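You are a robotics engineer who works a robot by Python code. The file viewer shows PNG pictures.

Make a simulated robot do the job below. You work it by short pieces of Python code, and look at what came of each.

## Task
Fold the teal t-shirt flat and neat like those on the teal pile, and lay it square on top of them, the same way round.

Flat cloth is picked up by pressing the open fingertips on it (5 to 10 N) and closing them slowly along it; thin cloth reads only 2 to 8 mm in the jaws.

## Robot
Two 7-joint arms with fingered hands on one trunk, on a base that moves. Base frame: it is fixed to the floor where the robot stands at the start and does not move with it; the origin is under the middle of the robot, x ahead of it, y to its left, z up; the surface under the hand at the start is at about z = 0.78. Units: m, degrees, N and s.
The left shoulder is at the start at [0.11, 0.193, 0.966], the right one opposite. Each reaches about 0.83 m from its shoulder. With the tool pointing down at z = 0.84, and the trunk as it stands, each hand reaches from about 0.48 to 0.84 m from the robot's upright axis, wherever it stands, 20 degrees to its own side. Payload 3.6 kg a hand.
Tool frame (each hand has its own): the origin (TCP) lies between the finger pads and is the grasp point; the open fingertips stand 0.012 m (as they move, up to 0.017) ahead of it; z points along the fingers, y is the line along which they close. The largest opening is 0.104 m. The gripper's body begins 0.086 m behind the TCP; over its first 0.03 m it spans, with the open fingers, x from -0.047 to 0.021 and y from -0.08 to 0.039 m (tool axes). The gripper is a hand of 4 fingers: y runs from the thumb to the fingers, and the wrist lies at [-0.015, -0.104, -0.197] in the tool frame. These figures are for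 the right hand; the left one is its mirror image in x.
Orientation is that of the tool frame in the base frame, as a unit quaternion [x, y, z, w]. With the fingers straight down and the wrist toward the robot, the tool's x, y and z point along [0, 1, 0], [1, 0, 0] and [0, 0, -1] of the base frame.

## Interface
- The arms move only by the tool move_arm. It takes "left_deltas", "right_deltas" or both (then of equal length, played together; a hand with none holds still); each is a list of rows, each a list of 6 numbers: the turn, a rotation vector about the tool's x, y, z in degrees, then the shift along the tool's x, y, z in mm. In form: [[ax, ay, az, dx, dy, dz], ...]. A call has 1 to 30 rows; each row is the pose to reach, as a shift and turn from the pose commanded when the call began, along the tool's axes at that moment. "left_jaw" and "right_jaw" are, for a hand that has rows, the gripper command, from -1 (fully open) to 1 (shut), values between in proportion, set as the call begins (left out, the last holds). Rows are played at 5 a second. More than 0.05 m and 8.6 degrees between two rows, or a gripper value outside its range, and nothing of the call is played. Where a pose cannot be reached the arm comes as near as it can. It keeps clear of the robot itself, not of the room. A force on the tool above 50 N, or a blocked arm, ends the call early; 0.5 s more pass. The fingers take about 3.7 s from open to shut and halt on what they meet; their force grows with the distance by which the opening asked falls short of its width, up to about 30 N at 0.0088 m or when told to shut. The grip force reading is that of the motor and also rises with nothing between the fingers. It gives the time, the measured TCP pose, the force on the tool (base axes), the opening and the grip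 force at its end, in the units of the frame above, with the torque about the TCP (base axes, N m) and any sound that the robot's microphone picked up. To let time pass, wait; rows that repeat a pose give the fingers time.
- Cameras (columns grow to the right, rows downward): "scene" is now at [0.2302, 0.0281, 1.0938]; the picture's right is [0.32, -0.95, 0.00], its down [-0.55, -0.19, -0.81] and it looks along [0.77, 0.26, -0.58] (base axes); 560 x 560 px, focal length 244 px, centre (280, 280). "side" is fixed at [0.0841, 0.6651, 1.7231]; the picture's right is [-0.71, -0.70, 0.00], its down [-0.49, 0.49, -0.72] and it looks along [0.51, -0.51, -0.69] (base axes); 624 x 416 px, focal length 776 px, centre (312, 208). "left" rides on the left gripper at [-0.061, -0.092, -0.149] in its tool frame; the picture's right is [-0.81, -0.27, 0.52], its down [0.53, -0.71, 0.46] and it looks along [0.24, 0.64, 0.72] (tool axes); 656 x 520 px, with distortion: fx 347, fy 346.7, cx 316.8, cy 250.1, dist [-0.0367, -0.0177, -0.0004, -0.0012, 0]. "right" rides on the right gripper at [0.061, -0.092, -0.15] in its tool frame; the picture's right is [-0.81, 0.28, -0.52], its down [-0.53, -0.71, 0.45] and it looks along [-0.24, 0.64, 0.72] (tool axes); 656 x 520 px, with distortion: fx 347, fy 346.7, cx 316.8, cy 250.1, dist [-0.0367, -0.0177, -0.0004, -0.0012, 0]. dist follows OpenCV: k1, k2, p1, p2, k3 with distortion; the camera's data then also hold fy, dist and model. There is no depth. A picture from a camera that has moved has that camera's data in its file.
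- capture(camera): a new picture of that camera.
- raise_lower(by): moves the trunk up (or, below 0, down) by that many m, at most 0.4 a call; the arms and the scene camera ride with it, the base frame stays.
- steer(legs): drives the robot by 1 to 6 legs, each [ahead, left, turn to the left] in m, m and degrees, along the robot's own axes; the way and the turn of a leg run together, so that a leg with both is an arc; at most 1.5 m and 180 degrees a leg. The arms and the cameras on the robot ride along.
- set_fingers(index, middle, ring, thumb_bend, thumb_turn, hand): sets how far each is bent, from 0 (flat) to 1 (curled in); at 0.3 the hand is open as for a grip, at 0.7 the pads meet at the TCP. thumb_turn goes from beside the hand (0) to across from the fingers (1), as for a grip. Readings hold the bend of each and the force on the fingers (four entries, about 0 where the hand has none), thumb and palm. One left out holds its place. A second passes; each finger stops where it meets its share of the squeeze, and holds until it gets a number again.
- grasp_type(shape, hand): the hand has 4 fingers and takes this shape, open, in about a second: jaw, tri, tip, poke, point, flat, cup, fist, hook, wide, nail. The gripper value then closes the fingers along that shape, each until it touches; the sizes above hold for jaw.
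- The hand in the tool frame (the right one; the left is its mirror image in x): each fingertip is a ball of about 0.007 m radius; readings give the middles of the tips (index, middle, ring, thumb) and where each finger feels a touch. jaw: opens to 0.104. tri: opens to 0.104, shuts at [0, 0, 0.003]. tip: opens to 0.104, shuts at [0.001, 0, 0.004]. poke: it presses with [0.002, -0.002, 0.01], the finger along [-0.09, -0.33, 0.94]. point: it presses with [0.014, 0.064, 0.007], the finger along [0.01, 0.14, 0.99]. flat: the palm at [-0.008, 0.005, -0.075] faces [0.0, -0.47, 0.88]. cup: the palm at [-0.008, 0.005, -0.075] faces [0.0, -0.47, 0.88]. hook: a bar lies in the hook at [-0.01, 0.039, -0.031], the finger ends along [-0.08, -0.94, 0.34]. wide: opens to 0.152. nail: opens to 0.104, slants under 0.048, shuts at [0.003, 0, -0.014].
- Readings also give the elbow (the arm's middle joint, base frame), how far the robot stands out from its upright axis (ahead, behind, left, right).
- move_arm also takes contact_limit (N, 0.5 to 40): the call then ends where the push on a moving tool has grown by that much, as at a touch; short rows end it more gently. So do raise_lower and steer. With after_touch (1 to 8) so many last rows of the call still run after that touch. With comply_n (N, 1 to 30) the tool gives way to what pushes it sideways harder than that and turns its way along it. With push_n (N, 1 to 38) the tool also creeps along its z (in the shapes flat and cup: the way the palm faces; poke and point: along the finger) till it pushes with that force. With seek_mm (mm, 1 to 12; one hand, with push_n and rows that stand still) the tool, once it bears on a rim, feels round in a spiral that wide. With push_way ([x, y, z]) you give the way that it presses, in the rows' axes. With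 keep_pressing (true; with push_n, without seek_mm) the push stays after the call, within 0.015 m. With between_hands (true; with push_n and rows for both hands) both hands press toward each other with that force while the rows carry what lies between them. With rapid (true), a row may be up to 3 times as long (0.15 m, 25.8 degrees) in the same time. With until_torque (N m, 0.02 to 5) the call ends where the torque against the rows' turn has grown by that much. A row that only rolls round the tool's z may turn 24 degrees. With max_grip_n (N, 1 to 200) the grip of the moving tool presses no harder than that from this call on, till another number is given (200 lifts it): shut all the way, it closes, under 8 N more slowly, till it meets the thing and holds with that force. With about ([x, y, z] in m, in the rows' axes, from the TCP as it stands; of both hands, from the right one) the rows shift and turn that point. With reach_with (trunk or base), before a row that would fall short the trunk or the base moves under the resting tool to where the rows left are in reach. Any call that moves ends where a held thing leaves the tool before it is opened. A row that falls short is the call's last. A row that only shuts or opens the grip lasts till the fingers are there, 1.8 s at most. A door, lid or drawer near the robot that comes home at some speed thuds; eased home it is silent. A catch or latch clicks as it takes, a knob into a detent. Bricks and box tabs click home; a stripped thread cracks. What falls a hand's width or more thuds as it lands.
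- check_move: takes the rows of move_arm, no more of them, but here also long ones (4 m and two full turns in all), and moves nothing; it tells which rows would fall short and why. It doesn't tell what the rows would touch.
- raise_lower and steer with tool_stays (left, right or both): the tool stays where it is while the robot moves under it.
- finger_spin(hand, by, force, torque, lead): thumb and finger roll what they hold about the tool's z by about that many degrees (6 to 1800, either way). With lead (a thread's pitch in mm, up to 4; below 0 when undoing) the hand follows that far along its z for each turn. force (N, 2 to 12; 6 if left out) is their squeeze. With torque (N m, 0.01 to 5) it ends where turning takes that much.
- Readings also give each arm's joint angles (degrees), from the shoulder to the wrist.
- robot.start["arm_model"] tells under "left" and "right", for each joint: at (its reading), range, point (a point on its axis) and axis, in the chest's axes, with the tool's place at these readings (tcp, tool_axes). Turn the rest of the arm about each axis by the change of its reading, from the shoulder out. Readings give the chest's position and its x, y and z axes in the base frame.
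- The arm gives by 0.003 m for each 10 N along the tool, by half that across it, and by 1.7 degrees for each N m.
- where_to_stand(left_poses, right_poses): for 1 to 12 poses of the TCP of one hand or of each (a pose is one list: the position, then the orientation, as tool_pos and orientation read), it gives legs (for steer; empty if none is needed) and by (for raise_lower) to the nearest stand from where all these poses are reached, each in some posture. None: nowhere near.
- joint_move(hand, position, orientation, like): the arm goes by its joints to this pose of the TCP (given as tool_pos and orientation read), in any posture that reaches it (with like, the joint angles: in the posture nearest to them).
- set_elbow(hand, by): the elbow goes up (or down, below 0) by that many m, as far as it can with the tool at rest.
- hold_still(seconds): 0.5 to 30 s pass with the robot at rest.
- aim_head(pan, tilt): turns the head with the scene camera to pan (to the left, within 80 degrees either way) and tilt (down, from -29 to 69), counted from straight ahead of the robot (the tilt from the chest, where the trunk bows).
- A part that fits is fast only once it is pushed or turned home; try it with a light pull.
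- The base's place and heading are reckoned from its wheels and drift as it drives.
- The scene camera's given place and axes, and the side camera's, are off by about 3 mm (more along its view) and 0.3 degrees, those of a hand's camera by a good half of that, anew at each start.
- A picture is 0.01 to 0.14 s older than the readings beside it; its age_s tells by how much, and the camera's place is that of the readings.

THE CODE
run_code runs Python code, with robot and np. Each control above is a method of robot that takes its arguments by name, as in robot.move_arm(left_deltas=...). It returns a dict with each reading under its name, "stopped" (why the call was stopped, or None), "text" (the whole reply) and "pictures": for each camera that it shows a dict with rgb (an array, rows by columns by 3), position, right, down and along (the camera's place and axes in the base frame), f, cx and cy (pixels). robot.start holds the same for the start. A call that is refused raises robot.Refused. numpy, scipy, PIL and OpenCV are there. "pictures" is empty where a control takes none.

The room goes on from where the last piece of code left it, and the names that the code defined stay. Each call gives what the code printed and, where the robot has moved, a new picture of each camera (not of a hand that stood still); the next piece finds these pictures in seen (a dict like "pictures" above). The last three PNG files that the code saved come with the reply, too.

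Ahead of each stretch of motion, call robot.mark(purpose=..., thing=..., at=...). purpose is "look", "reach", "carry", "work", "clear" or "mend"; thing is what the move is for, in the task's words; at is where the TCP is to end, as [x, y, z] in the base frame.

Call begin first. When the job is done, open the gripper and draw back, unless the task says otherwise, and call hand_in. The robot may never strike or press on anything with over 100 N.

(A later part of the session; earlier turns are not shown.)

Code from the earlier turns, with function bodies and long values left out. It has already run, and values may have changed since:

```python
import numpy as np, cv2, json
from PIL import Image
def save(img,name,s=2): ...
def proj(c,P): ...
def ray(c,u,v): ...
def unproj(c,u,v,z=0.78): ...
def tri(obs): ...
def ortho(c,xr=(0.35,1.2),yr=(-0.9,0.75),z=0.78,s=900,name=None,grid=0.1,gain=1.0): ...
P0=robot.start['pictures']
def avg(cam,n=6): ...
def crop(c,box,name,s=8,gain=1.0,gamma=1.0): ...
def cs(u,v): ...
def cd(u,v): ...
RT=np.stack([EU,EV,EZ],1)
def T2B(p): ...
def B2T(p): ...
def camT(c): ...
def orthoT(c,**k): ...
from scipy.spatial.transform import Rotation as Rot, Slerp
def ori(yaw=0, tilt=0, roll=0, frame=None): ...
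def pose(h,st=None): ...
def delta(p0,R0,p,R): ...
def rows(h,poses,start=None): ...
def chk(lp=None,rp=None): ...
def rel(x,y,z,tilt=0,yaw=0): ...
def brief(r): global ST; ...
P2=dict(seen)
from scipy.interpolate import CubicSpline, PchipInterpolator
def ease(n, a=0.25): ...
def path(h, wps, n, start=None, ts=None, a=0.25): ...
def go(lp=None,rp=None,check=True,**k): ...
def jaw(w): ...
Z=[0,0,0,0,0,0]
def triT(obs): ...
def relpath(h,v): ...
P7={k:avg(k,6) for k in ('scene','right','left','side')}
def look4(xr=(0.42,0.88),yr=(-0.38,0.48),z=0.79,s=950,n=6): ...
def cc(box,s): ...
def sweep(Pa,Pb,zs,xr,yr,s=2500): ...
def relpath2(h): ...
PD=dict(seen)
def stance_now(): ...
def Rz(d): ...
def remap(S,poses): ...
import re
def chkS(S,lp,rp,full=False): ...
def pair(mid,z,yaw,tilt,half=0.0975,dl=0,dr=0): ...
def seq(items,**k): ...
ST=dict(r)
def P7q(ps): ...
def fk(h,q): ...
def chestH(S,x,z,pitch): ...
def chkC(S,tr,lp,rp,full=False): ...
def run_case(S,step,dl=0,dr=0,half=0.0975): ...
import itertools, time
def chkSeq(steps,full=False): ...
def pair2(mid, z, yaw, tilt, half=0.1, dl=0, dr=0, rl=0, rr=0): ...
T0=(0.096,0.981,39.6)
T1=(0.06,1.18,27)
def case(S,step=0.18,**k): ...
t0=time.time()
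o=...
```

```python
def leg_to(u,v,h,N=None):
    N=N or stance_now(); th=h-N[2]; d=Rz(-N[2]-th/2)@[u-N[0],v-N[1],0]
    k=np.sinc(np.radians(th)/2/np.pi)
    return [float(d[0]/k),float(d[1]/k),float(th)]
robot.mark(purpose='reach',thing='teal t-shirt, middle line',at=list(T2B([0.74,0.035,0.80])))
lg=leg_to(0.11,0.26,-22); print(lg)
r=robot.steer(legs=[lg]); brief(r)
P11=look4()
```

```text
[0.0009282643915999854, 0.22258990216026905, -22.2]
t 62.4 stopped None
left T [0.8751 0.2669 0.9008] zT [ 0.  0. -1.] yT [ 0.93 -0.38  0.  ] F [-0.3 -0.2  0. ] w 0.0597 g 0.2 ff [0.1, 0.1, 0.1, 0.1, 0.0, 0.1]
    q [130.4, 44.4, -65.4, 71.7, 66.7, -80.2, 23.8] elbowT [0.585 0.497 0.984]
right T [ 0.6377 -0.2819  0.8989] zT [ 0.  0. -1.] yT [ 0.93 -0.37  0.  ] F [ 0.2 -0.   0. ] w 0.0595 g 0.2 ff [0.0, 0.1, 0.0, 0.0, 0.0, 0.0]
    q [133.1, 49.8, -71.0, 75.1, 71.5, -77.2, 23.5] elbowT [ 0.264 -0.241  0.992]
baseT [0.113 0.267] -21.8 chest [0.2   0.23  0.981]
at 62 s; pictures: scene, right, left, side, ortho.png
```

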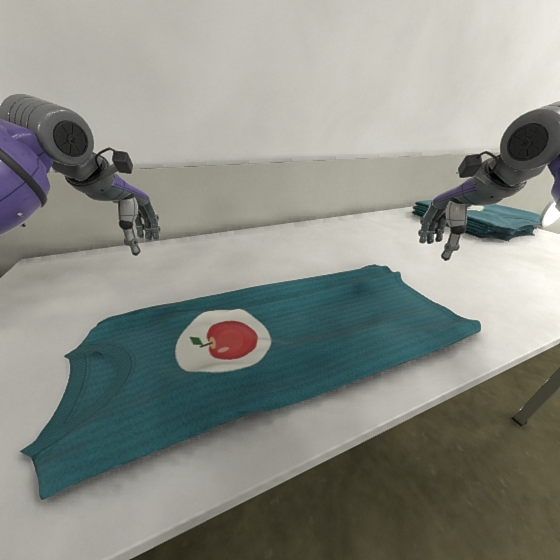

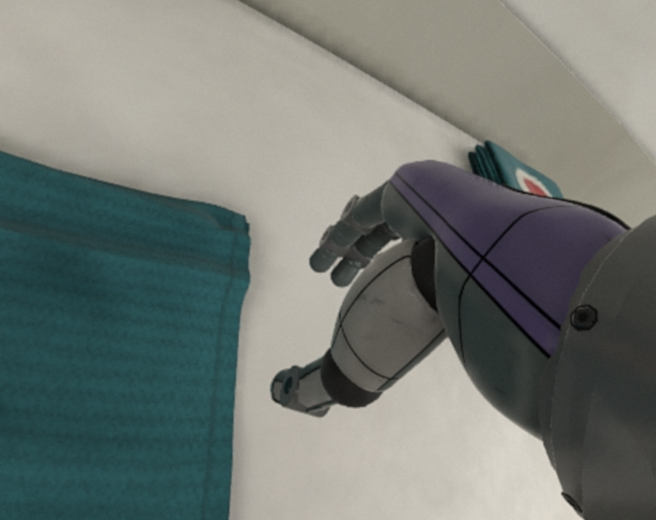

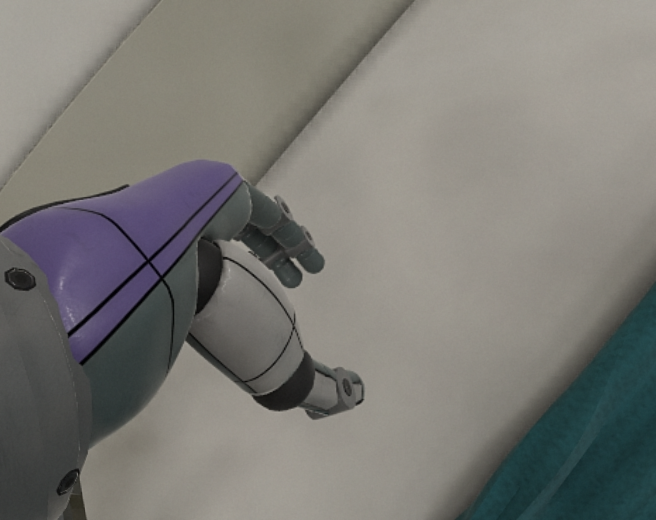

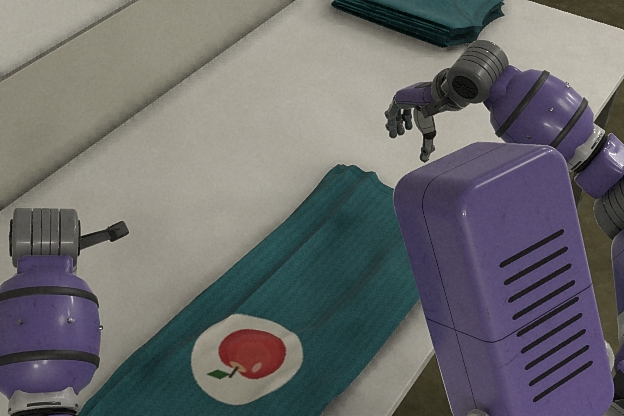

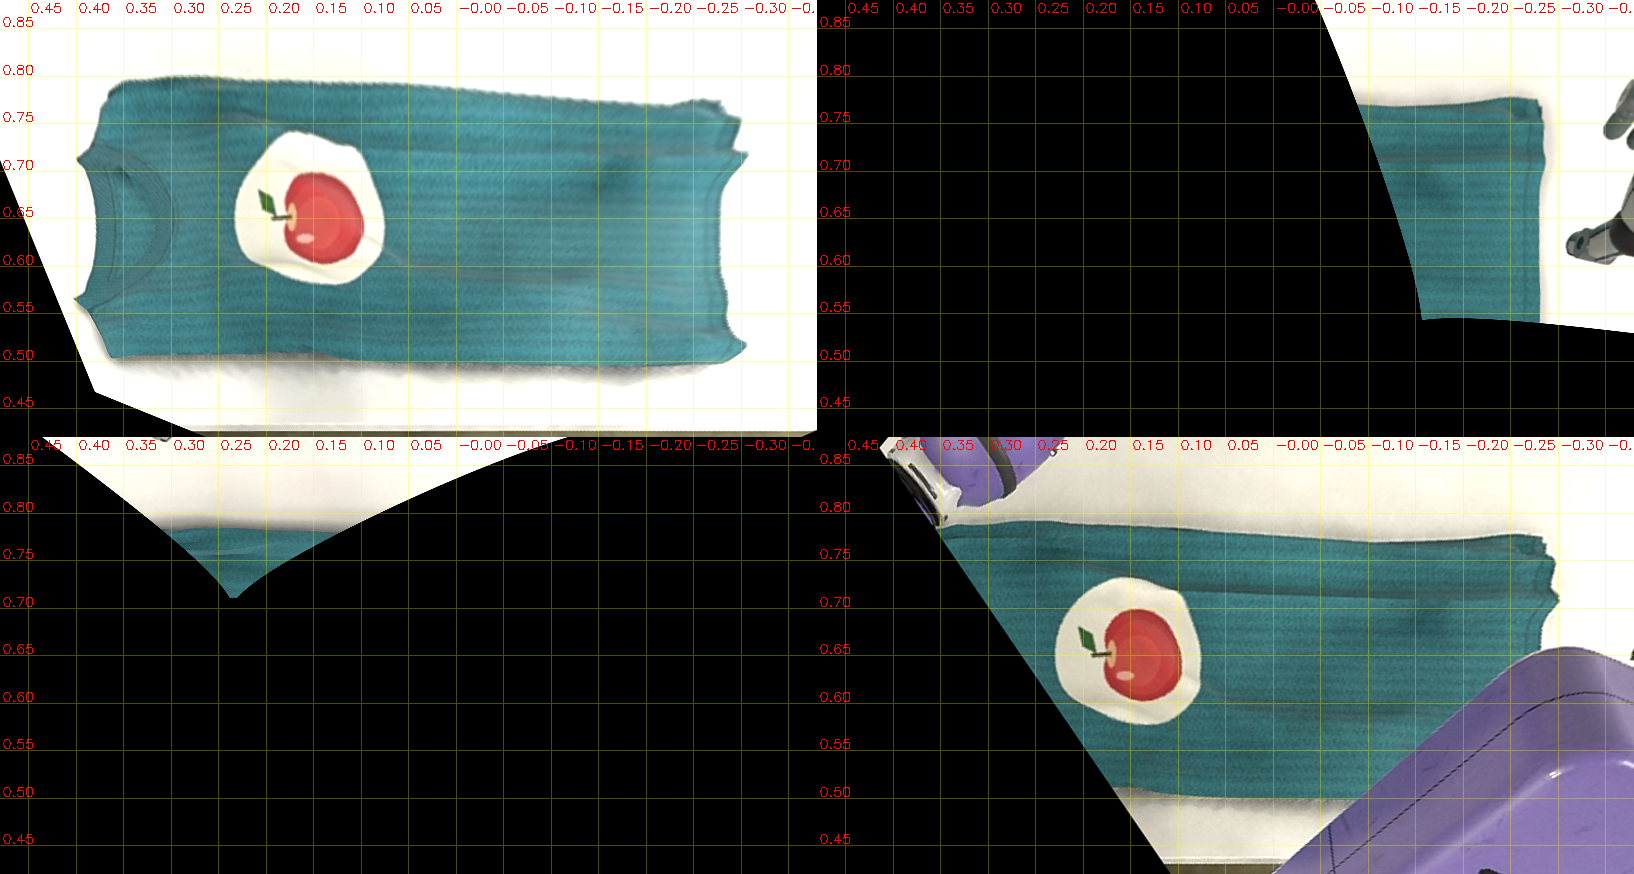

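```python
GK=dict(half=0.1005,dr=5,rr=5,rl=3)
MID=(0.6395,0.036); YW=-90.7
def ppath(items,n,a=0.25,ts=None,**k):
    kk=dict(GK); kk.update(k)
    ps=[pair2(*i,**kk) for i in items]
    return path('left',[p[0] for p in ps],n,a=a,ts=ts),path('right',[p[1] for p in ps],n,a=a,ts=ts)
(l1,r1),(l2,r2)=pair2(MID,0.86,YW,0,**GK),pair2(MID,0.817,YW,0,**GK)
lp=path('left',[(l1[0]+[0.012,0.015,0],ori(-85,0,-3)),l2],18,ts=[0,0.82,1])
rp=path('right',[(r1[0]+[0,-0.02,0],ori(-80,0,5)),r2],18,ts=[0,0.82,1])
r=go(lp,rp,left_jaw=jaw(0.07),right_jaw=jaw(0.07))
```

```text
t 67.1 stopped None
left T [0.7402 0.0353 0.8176] zT [-0.05  0.   -1.  ] yT [-0.01 -1.   -0.  ] F [-0.3 -0.   0.1] w 0.0682 g 0.2 ff [0.0, 0.0, 0.0, 0.0, 0.0, 0.0]
    q [121.0, 18.8, -61.5, 59.9, 90.9, -77.1, -30.7] elbowT [0.595 0.36  0.937]
right T [0.5401 0.0374 0.8175] zT [ 0.09  0.01 -1.  ] yT [ 0.08 -1.    0.  ] F [ 0.1 -0.1  0. ] w 0.0682 g 0.0 ff [0.0, 0.0, 0.0, 0.0, 0.0, 0.0]
    q [153.0, 16.1, -104.9, 114.9, 89.4, -106.6, 158.4] elbowT [ 0.384 -0.115  1.084]
baseT [0.113 0.268] -21.8 chest [0.2   0.23  0.981]
  >> left joints allow a turn about the tool's z of: [30.0, -60.0]
  >> right joints allow a turn about the tool's z of: [30.0, -320.0]
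at 67 s; pictures: scene, right, left, side
```

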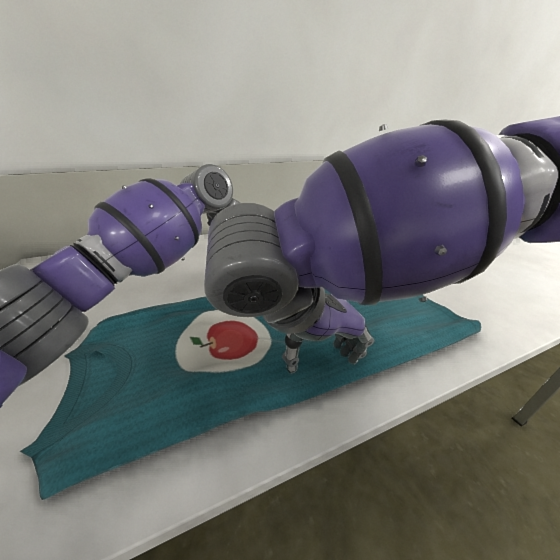

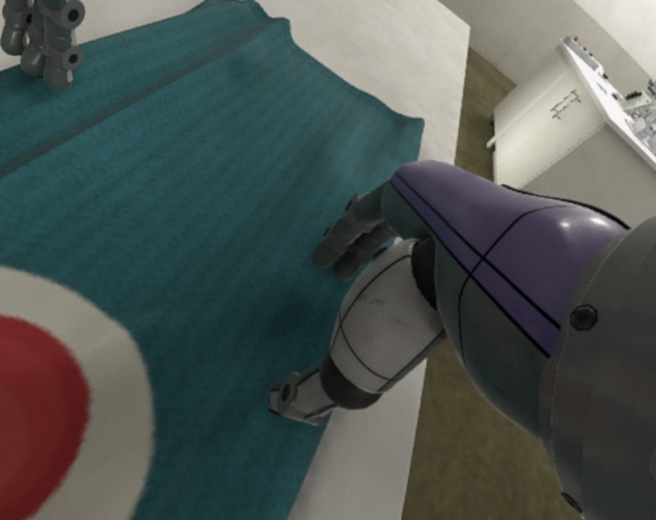

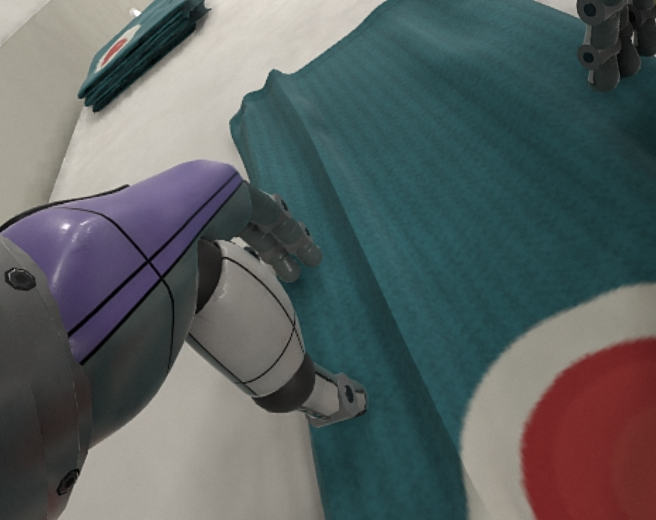

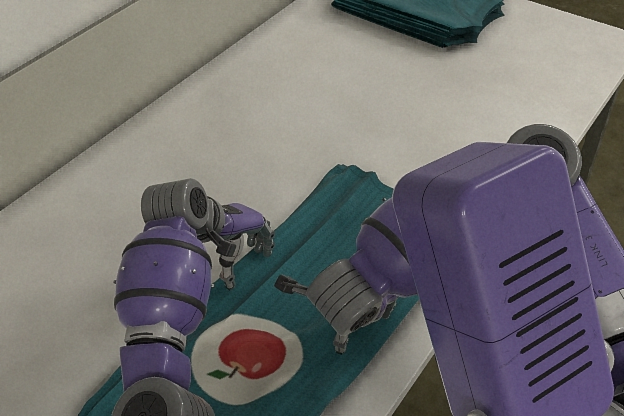

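```python
N=stance_now()
for dv,z in ((0.10,0.89),(0.13,0.91),(0.15,0.92)):
    print(dv,z,chkSeq([(N,T0,pair2(MID,0.797,YW,0,**GK)),(N,T0,pair2((MID[0],MID[1]+dv),z,YW,0,**GK))]))
r=robot.move_arm(left_deltas=[Z]*10,right_deltas=[Z]*10,push_n=8); brief(r)
```

```text
0.1 0.89 every row is in reach
0.13 0.91 every row is in reach
0.15 0.92 every row is in reach
t 69.6 stopped None
left T [0.7393 0.0349 0.7955] zT [-0.05 -0.01 -1.  ] yT [-0.01 -1.    0.01] F [0.1 0.6 7.1] w 0.0687 g 0.1 ff [0.1, 0.0, 0.0, 0.0, 0.0, 0.0]
    q [118.3, 19.4, -61.5, 61.3, 89.8, -74.8, -31.2] elbowT [0.594 0.365 0.923]
right T [0.5417 0.0379 0.7952] zT [ 0.09 -0.   -1.  ] yT [ 0.08 -1.    0.01] F [ 0.5 -0.4  8. ] w 0.0683 g 0.1 ff [0.1, 0.0, 0.0, 0.0, 0.0, 0.0]
    q [150.4, 15.2, -106.7, 114.8, 86.6, -105.6, 160.0] elbowT [ 0.391 -0.114  1.071]
baseT [0.113 0.268] -21.8 chest [0.199 0.231 0.982]
  >> left joints allow a turn about the tool's z of: [30.0, -60.0]
  >> right joints allow a turn about the tool's z of: [30.0, -120.0]
at 70 s; pictures: scene, right, left, side
```

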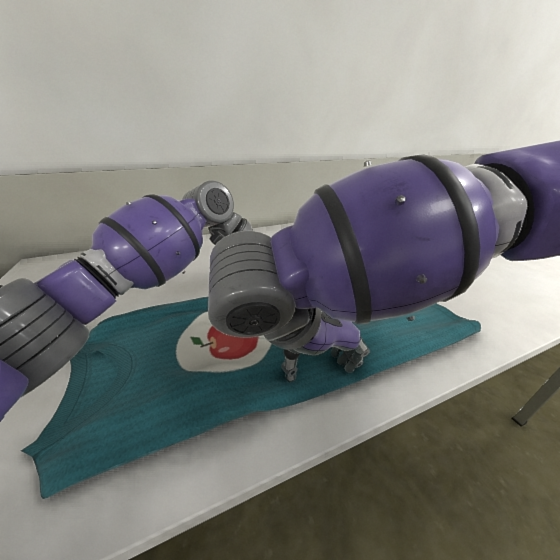

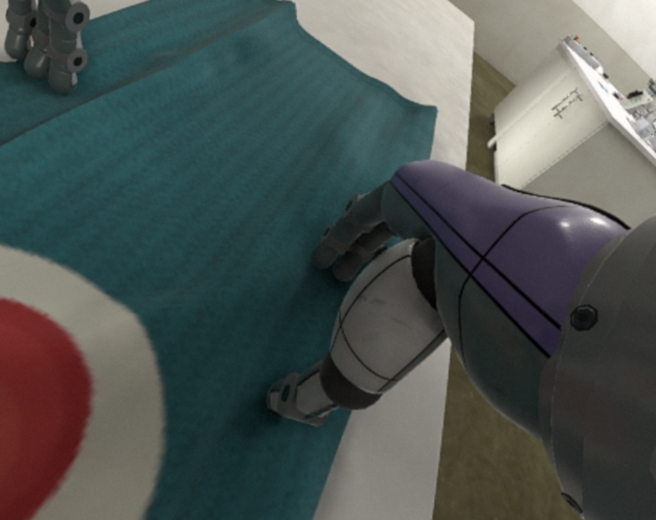

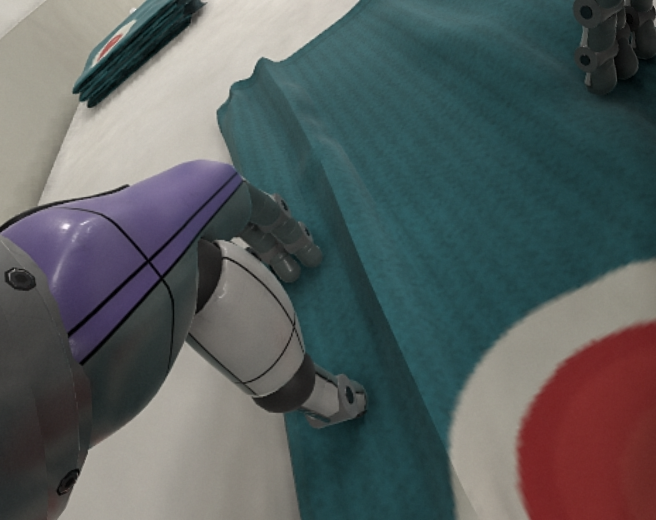

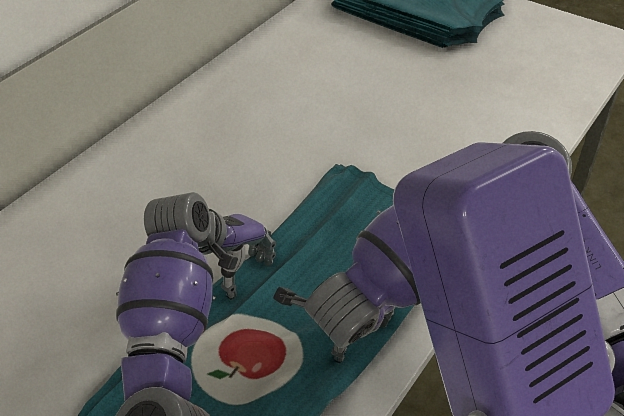

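```python
robot.mark(purpose='work',thing='teal t-shirt: pinch the middle line',at=list(T2B([0.74,0.035,0.796])))
r=robot.move_arm(left_deltas=[Z]*6,right_deltas=[Z]*6,push_n=8,left_jaw=1,right_jaw=1); brief(r)
print(r['left_fingertips'],r['right_fingertips'])
```

```text
t 74.4 stopped None
left T [0.7389 0.0353 0.7955] zT [-0.05 -0.   -1.  ] yT [-0.01 -1.    0.  ] F [1.2 0.3 8.5] w 0.0 g 30.2 ff [0.0, 0.0, 0.1, 0.0, 0.0, 0.0]
    q [118.3, 19.3, -61.5, 61.2, 89.6, -75.1, -31.1] elbowT [0.594 0.364 0.923]
right T [0.5418 0.0388 0.7953] zT [ 0.09  0.01 -1.  ] yT [ 0.08 -1.    0.  ] F [-0.3  1.3  8.2] w 0.0 g 29.8 ff [0.0, 0.0, 0.0, 0.1, 0.0, 0.0]
    q [150.3, 15.4, -106.4, 114.9, 86.6, -105.4, 160.0] elbowT [ 0.391 -0.115  1.07 ]
baseT [0.113 0.268] -21.9 chest [0.199 0.231 0.982]
  >> left joints allow a turn about the tool's z of: [30.0, -60.0]
  >> right joints allow a turn about the tool's z of: [30.0, -120.0]
[[-0.0054, 0.0004, 0.0043], [0.0067, 0.0034, 0.0028], [0.0276, 0.0012, 0.0008], [0.001, -0.0159, 0.0035]] [[0.0073, 0.0029, 0.0036], [-0.0068, 0.0024, 0.0021], [-0.0284, 0.0014, 0.0004], [0.0021, -0.0171, 0.003]]
at 74 s; pictures: scene, right, left, side
```

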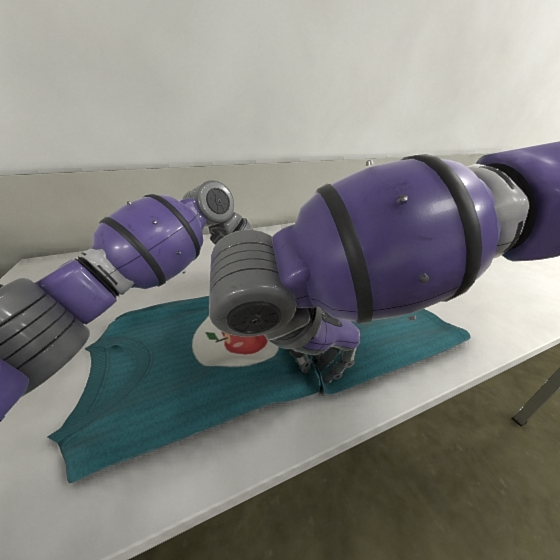

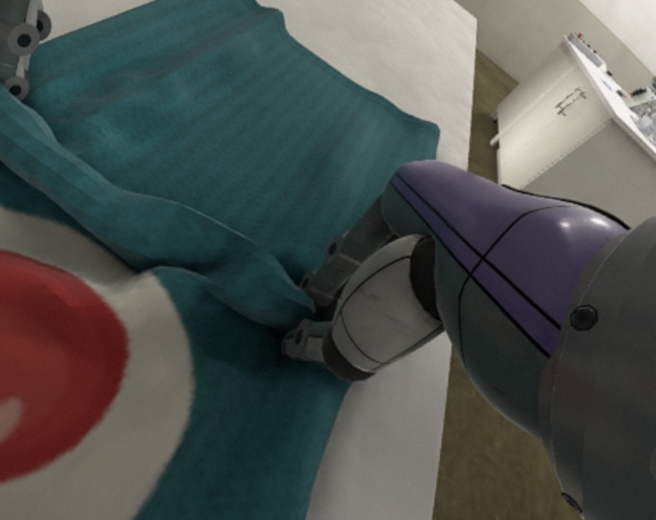

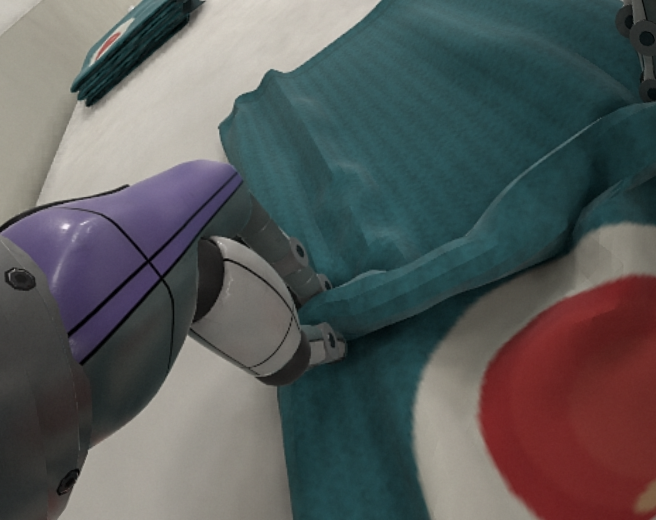

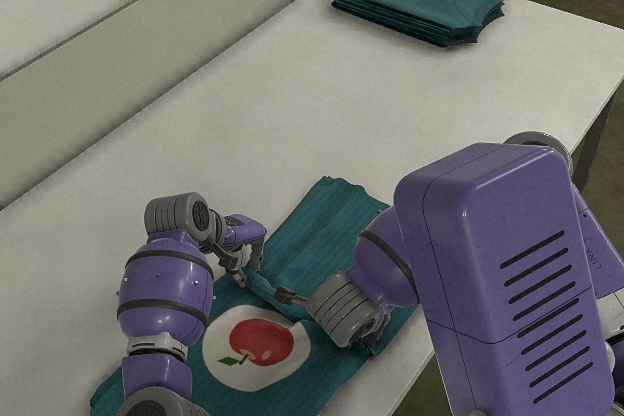

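```python
robot.mark(purpose='work',thing='teal t-shirt: fold in half',at=list(T2B([0.745,0.166,0.915])))
GK['half']=0.1035
a_=pair2((MID[0]+0.001,0.052),0.825,YW,0,**{**GK,'half':0.1}); b_=pair2((MID[0]+0.002,0.166),0.92,YW,0,**GK)
lp=path('left',[a_[0],b_[0]],14); rp=path('right',[a_[1],b_[1]],14)
r=go(lp,rp)
```

```text
t 77.9 stopped None
left T [0.7459 0.1644 0.9157] zT [-0.06  0.   -1.  ] yT [-0.02 -1.   -0.  ] F [-0.3 -0.1 -0.1] w 0.0 g 29.7 ff [0.0, 0.0, 0.0, 0.0, 0.1, 0.0]
    q [126.7, 34.8, -54.6, 69.5, 99.0, -91.7, -30.8] elbowT [0.596 0.449 0.973]
right T [0.5389 0.1662 0.9167] zT [ 0.08  0.01 -1.  ] yT [ 0.08 -1.   -0.  ] F [ 0.2 -0.5 -0.5] w 0.0 g 29.5 ff [0.0, 0.0, 0.1, 0.1, 0.0, 0.1]
    q [163.0, -4.2, -93.3, 96.0, 106.1, -115.0, 159.4] elbowT [ 0.401 -0.003  1.138]
baseT [0.113 0.268] -21.9 chest [0.2   0.231 0.982]
  >> left joints allow a turn about the tool's z of: [40.0, -60.0]
  >> right joints allow a turn about the tool's z of: [20.0, -310.0]
at 78 s; pictures: scene, right, left, side
```

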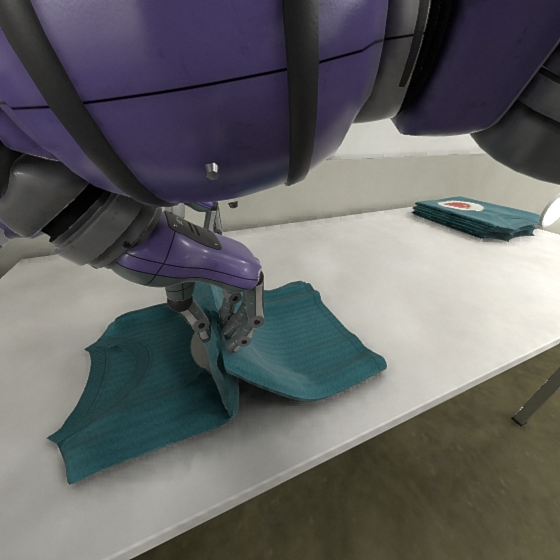

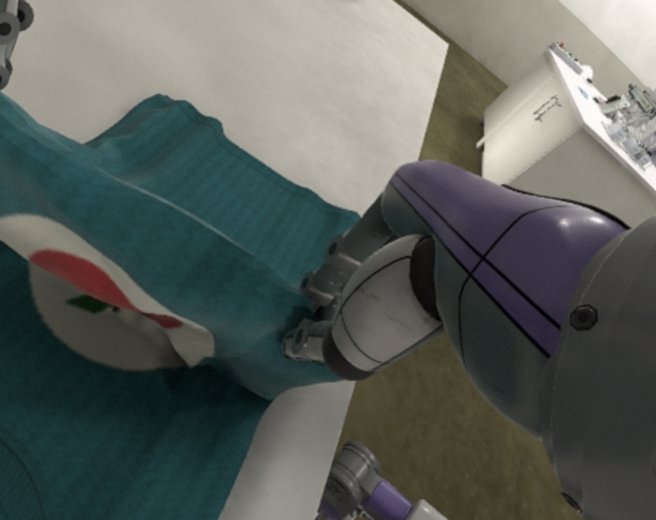

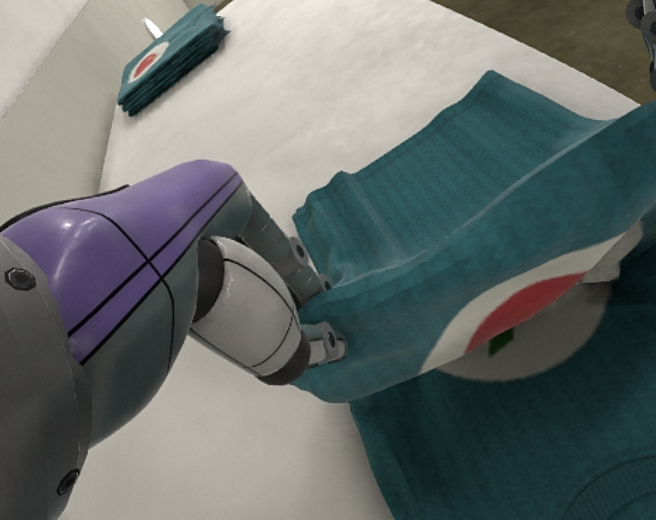

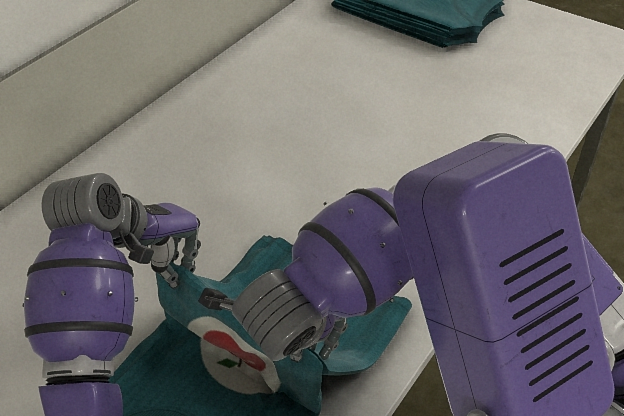

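```python
N=stance_now()
robot.mark(purpose='work',thing='teal t-shirt: fold in half',at=list(T2B([0.746,0.335,0.916])))
r=robot.steer(legs=[leg_to(N[0]+0.002,N[1]+0.17,N[2])]); brief(r)
```

```text
t 80.3 stopped None
left T [0.751  0.3408 0.9157] zT [-0.06  0.   -1.  ] yT [-0.01 -1.   -0.  ] F [-0.4 -0.  -0.1] w 0.0 g 29.7 ff [0.1, 0.0, 0.0, 0.1, 0.1, 0.0]
    q [126.7, 34.7, -54.7, 69.4, 98.9, -91.7, -30.9] elbowT [0.6   0.624 0.973]
right T [0.5439 0.3424 0.9166] zT [ 0.08  0.01 -1.  ] yT [ 0.08 -1.   -0.  ] F [ 0.1 -0.1 -0.3] w 0.0 g 30.3 ff [0.0, 0.0, 0.1, 0.0, 0.0, 0.0]
    q [163.0, -4.2, -93.3, 96.0, 106.0, -115.0, 159.4] elbowT [0.406 0.172 1.138]
baseT [0.118 0.438] -21.8 chest [0.204 0.405 0.982]
at 80 s; pictures: scene, right, left, side
```

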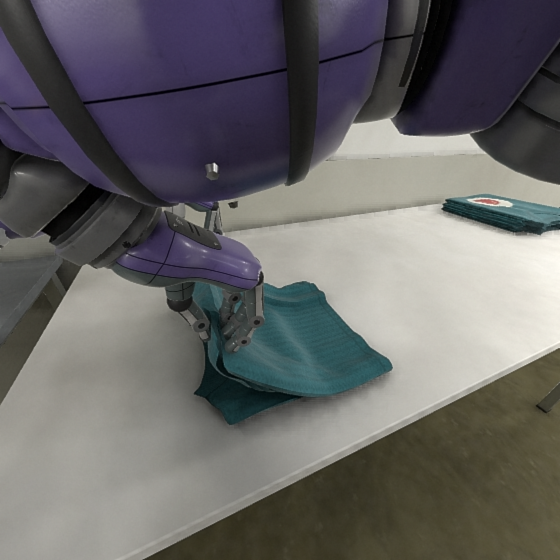

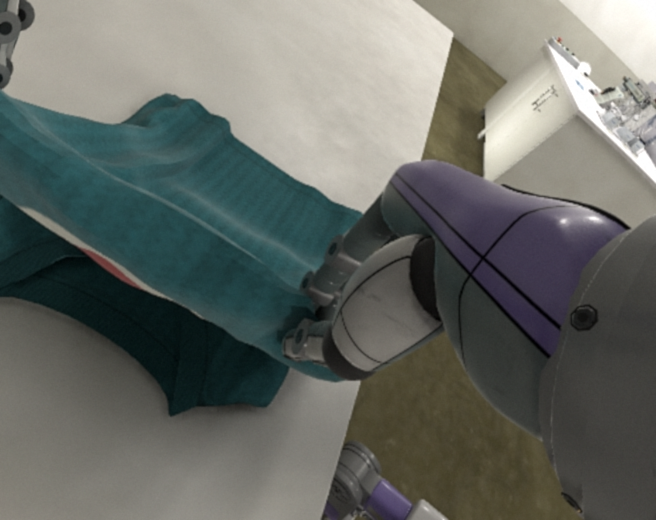

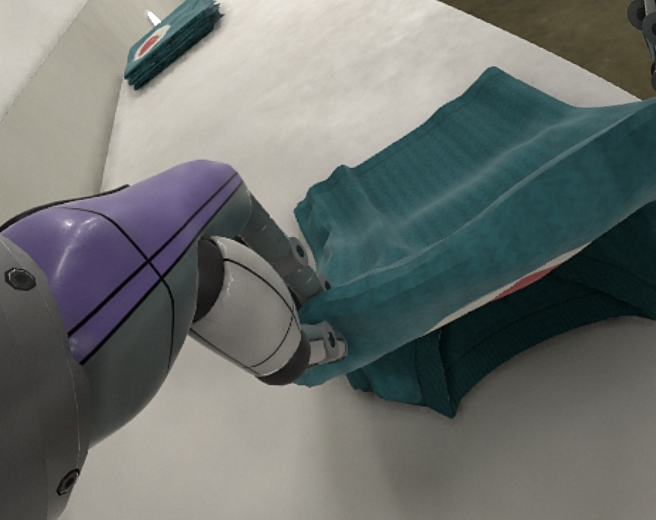

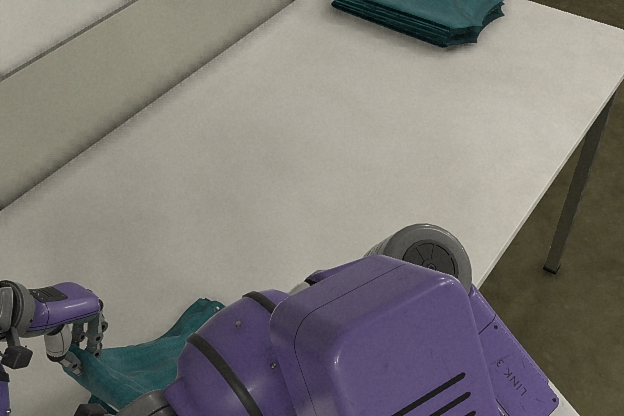

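```python
robot.mark(purpose='carry',thing='folded teal t-shirt',at=list(T2B([0.751,0.341,1.116])))
r=robot.raise_lower(by=0.20); brief(r)
print(r['chest axes'],r['trunk travel left (down, up)'],r['stands out'])
```

```text
t 83.4 stopped None
left T [0.7512 0.3409 1.1146] zT [-0.06  0.   -1.  ] yT [-0.01 -1.   -0.  ] F [-0.4 -0.  -0.5] w 0.0 g 29.8 ff [0.1, 0.0, 0.0, 0.0, 0.1, 0.1]
    q [112.0, 20.0, -31.3, 52.2, 75.8, -103.7, -40.4] elbowT [0.567 0.567 1.157]
right T [0.544  0.3425 1.1156] zT [ 0.08  0.01 -1.  ] yT [ 0.08 -1.    0.  ] F [ 0.1 -0.  -0.6] w 0.0 g 29.5 ff [0.1, 0.0, 0.0, 0.0, 0.0, 0.0]
    q [150.0, -4.3, -94.9, 89.1, 101.1, -115.3, 151.8] elbowT [0.376 0.186 1.326]
baseT [0.118 0.439] -21.8 chest [0.167 0.42  1.175]
[[0.8624, -0.1754, -0.4749], [0.1994, 0.9799, 0.0], [0.4654, -0.0947, 0.88]] [-0.399, 0.138] [0.68, 0.26, 0.36, 0.26]
at 84 s; pictures: scene, right, left, side
```

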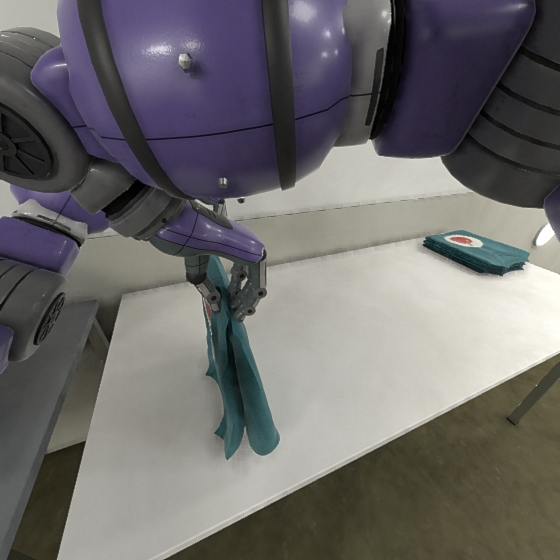

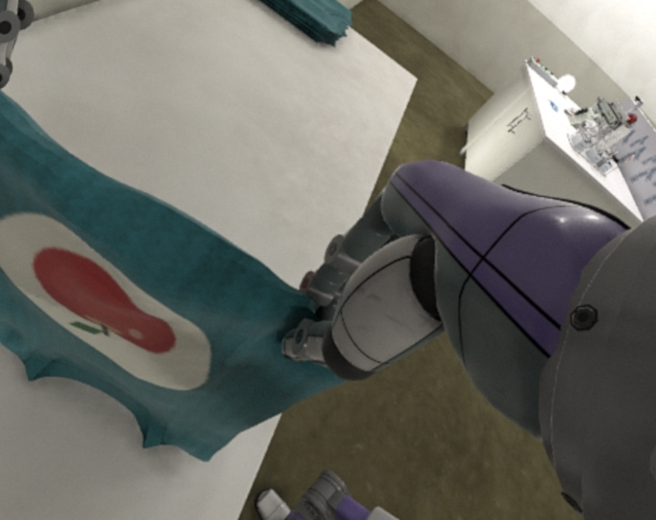

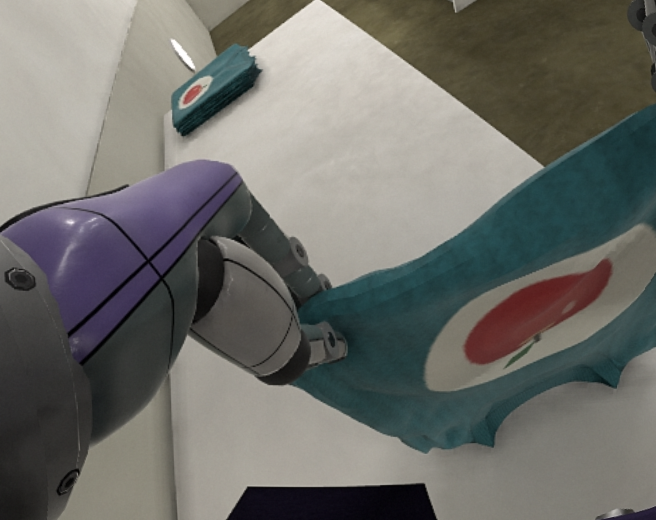

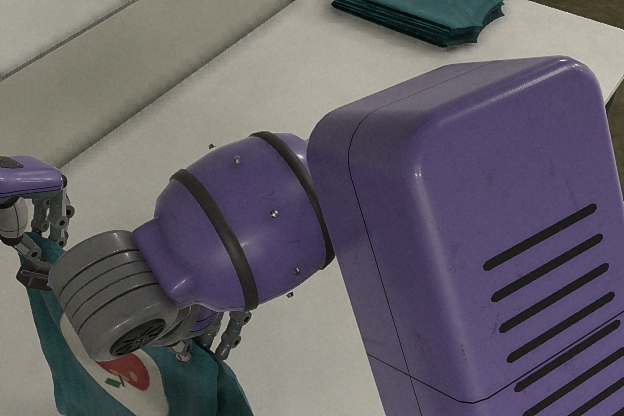

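```python
P12=dict(seen)
T1=(0.053,1.175,28.4); Th=(0.077,1.078,34.3); T0=(0.095,0.981,39.6)
def TR(by): return tuple(np.interp(by,[0,0.1,0.2],[T0[i],Th[i],T1[i]]) for i in range(3))
N=stance_now(); print(N)
def relmid(S,x,y): return tuple((Rz(S[2])@[x,y,0])[:2]+S[:2])
for x,tl in ((0.44,10),(0.44,25),(0.5,10),(0.5,25),(0.56,15)):
    st=[(N,T1,pair2((0.645,0.32),1.16,-78,3,**GK)),(N,T1,pair2(relmid(N,(x+0.56)/2,0.03),1.20,-50,tl*0.6,**GK)),(N,T1,pair2(relmid(N,x,-0.08),1.215,N[2]+5,tl,**GK))]
    print('turn',x,tl,chkSeq(st))
pre=[(N,T1,pair2((0.645,0.32),1.16,-78,3,**GK)),(N,T1,pair2(relmid(N,0.54,0.03),1.20,-50,10,**GK)),(N,T1,pair2(relmid(N,0.52,-0.08),1.215,N[2]+5,15,**GK))]
for S in ((0.30,-0.78,-5),(0.27,-0.78,-5),(0.30,-0.76,-10)):
  for by in (0.2,0.1,0.0):
    for tl in (10,25):
        st=pre+[(S,TR(by),pair2((0.90,-0.908),1.03,0,tl,**GK)),(S,TR(by),pair2((1.0,-0.908),0.93,0,tl,**GK)),(S,TR(by),pair2((1.095,-0.908),0.86,0,tl,**GK))]
        print(S,by,tl,chkSeq(st))
```

```text
(np.float64(0.11770530275886266), np.float64(0.43852077681957613), -21.8)
turn 0.44 10 every row is in reach
turn 0.44 25 every row is in reach
turn 0.5 10 every row is in reach
turn 0.5 25 every row is in reach
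turn 0.56 15 every row is in reach
(0.3, -0.78, -5) 0.2 10 left: row 6 (row 6: the arm is stretched; short by 0.012 m and 0.0 | right: row 6 (row 6: the arm is stretched; short by 0.026 m and 0.0
(0.3, -0.78, -5) 0.2 25 every row is in reach
(0.3, -0.78, -5) 0.1 10 every row is in reach
(0.3, -0.78, -5) 0.1 25 every row is in reach
(0.3, -0.78, -5) 0.0 10 every row is in reach
(0.3, -0.78, -5) 0.0 25 every row is in reach
(0.27, -0.78, -5) 0.2 10 left: row 6 (row 6: the arm is stretched; short by 0.045 m and 0.0 | right: row 6 (row 6: the arm is stretched; short by 0.059 m and 0.0
(0.27, -0.78, -5) 0.2 25 left: row 6 (row 6: the arm is stretched; short by 0.013 m and 0.0 | right: row 6 (row 6: the arm is stretched; short by 0.026 m and 0.0
(0.27, -0.78, -5) 0.1 10 left: row 6 (row 6: the arm is stretched; short by 0.004 m and 0.0 | right: row 6 (row 6: the arm is stretched; short by 0.02 m and 0.0
(0.27, -0.78, -5) 0.1 25 every row is in reach
(0.27, -0.78, -5) 0.0 10 right: row 6 (row 6: the arm is stretched; short by 0.004 m and 0.0
(0.27, -0.78, -5) 0.0 25 every row is in reach
(0.3, -0.76, -10) 0.2 10 right: row 6 (row 6: the arm is stretched; short by 0.047 m and 0.0
(0.3, -0.76, -10) 0.2 25 right: row 6 (row 6: the arm is stretched; short by 0.016 m and 0.0
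(0.3, -0.76, -10) 0.1 10 right: row 6 (row 6: the arm is stretched; short by 0.009 m and 0.0
(0.3, -0.76, -10) 0.1 25 every row is in reach
(0.3, -0.76, -10) 0.0 10 every row is in reach
(0.3, -0.76, -10) 0.0 25 every row is in reach
at 84 s; pictures: scene, side
```

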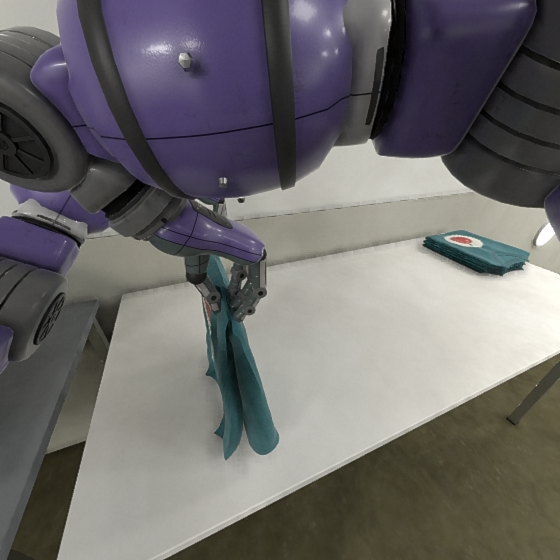

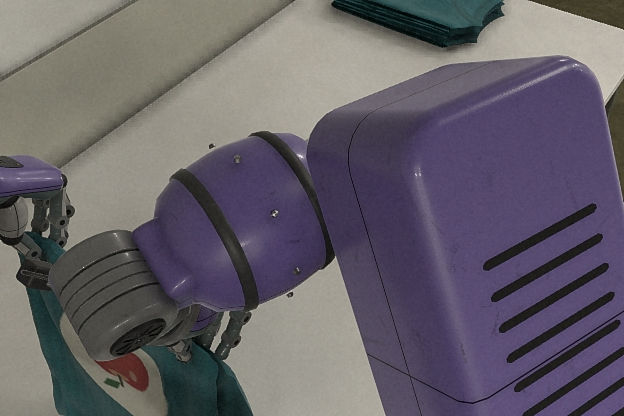

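```python
def cur_pair():
    l=B2T(pose('left')[0]); r_=B2T(pose('right')[0]); m=(l+r_)/2; d=l-r_
    return m,np.degrees(np.arctan2(-d[0],d[1])),np.linalg.norm(d)/2
def pair_rows(wps,n,a=0.25,ts=None,tilt0=0):
    # wps: (u,v,z,yaw,tilt,half); starts from the present pair
    m,y,hf=cur_pair(); W=np.array([[m[0],m[1],m[2],y,tilt0,hf]]+[list(w) for w in wps],float)
    if ts is None: ts=np.r_[0,np.cumsum(np.linalg.norm(np.diff(W[:,:3],axis=0),axis=1)+0.002*np.abs(np.diff(W[:,3]))+1e-4)]
    ts=np.array(ts,float)/ts[-1]; f=PchipInterpolator(ts,W); lp=[];rp=[]
    for s in np.clip(ease(n,a),0,1):
        u,v,z,yw,tl,hf=f(s); l,r_=pair2((u,v),z,yw,tl,**{**GK,'half':hf})
        lp.append((T2B(l[0]),l[1])); rp.append((T2B(r_[0]),r_[1]))
    return lp,rp
print(cur_pair())
N=stance_now(); e=relmid(N,0.47,-0.10); m1=relmid(N,0.51,0.0)
robot.mark(purpose='carry',thing='folded teal t-shirt',at=list(T2B([e[0]+0.03,e[1]+0.1,1.215])))
lp,rp=pair_rows([(0.64,0.315,1.16,-79,2,0.1045),(*m1,1.20,-50,6,0.105),(*e,1.215,N[2]+4,10,0.105)],24)
r=go(lp,rp)
```

```text
(array([0.6476, 0.3417, 1.1151]), np.float64(-90.43300835415722), np.float64(0.10358337221774543))
t 89.7 stopped None
left T [0.5488 0.2714 1.2157] zT [ 0.15 -0.1  -0.98] yT [ 0.94 -0.3   0.18] F [-0.2 -0.5 -0.5] w 0.0 g 30.5 ff [0.1, 0.0, 0.0, 0.1, 0.0, 0.0]
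    q [145.7, 24.3, -73.9, 112.6, 75.8, -104.4, 88.3] elbowT [0.533 0.592 1.307]
right T [0.4852 0.0711 1.2155] zT [ 0.19  0.03 -0.98] yT [ 0.96 -0.22  0.18] F [ 0.1  0.3 -0.4] w 0.0 g 29.8 ff [0.1, 0.0, 0.0, 0.0, 0.0, 0.0]
    q [150.2, 65.4, -81.1, 117.2, 88.9, -80.9, 47.1] elbowT [ 0.132 -0.066  1.25 ]
baseT [0.118 0.439] -21.8 chest [0.167 0.42  1.174]
  >> left joints allow a turn about the tool's z of: [180.0, -90.0]
  >> right joints allow a turn about the tool's z of: [100.0, -150.0]
at 90 s; pictures: scene, right, left, side
```

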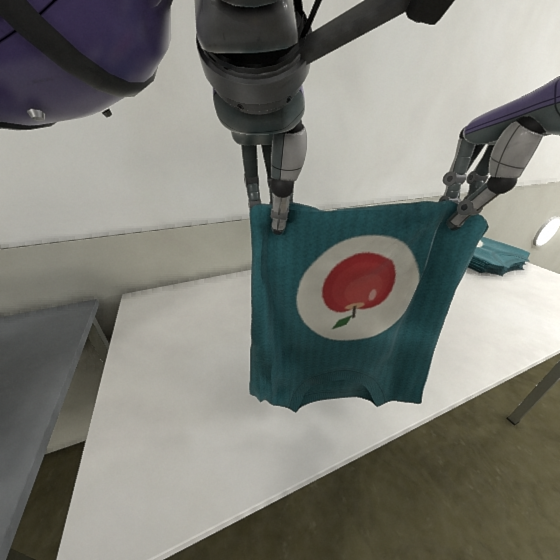

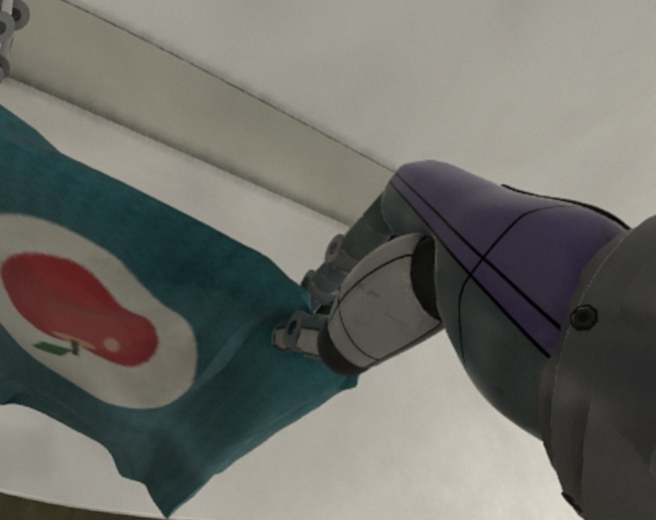

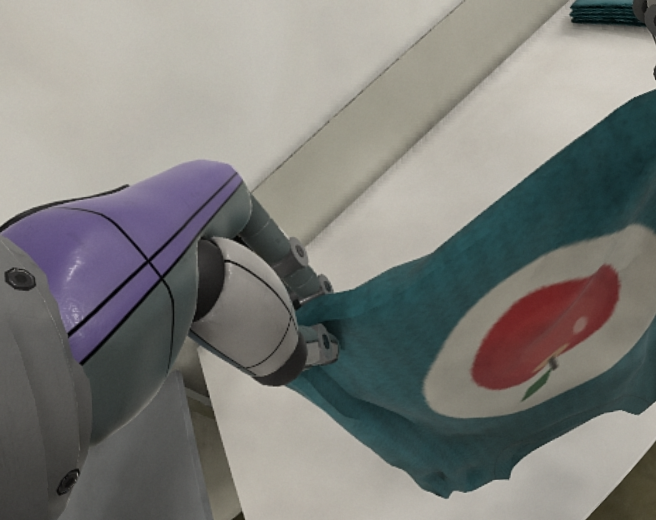

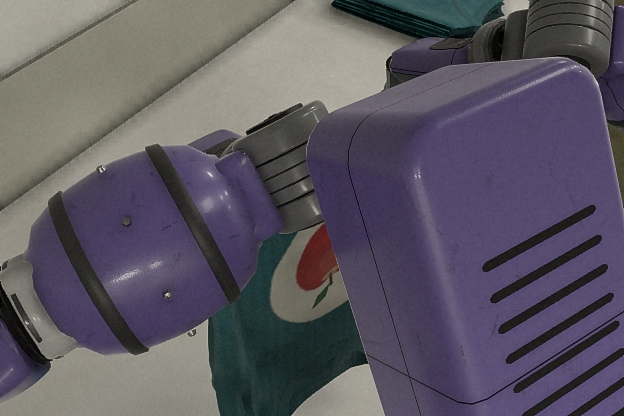

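```python
print(ST['left_fingertips'],ST['right_fingertips'])
robot.mark(purpose='carry',thing='folded teal t-shirt to the teal pile',at=list(T2B([0.72,-0.77,1.215])))
lg=leg_to(0.245,-0.72,-4); print(lg)
r=robot.steer(legs=[lg]); brief(r); print(r['left_fingertips'],r['right_fingertips'],r['stands out'])
```

```text
[[-0.0061, 0.0014, 0.0037], [0.0058, 0.0038, 0.0035], [0.0283, 0.0021, 0.0004], [0.0042, -0.0153, 0.0016]] [[0.0069, 0.0041, 0.005], [-0.0078, 0.0014, 0.0019], [-0.0271, -0.0002, 0.0007], [0.008, -0.0149, 0.0029]]
[0.384265272191769, -1.1053021061328117, 17.8]
t 100.0 stopped None
left T [ 0.7052 -0.7535  1.2154] zT [ 0.17 -0.04 -0.98] yT [0.98 0.03 0.17] F [-0.3 -0.6 -0.5] w 0.0 g 30.0 ff [0.1, 0.1, 0.0, 0.1, 0.0, 0.1]
    q [145.7, 24.3, -73.9, 112.6, 75.8, -104.4, 88.3] elbowT [ 0.585 -0.457  1.307]
right T [ 0.7116 -0.9637  1.2153] zT [ 0.16  0.09 -0.98] yT [0.98 0.12 0.17] F [-0.2  0.2 -0.5] w 0.0 g 29.8 ff [0.0, 0.0, 0.0, 0.1, 0.0, 0.0]
    q [150.1, 65.5, -81.1, 117.3, 88.9, -80.9, 47.1] elbowT [ 0.423 -1.21   1.25 ]
baseT [ 0.241 -0.741] -2.3 chest [ 0.296 -0.74   1.174]
[[-0.0061, 0.0001, 0.0035], [0.0061, 0.0046, 0.0047], [0.0283, 0.0021, 0.0004], [0.0049, -0.0142, 0.0021]] [[0.0069, 0.0041, 0.005], [-0.0079, -0.0006, 0.0013], [-0.0271, -0.0002, 0.0007], [0.0105, -0.0134, 0.0035]] [0.52, 0.26, 0.36, 0.53]
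at 100 s; pictures: scene, right, left, side
```

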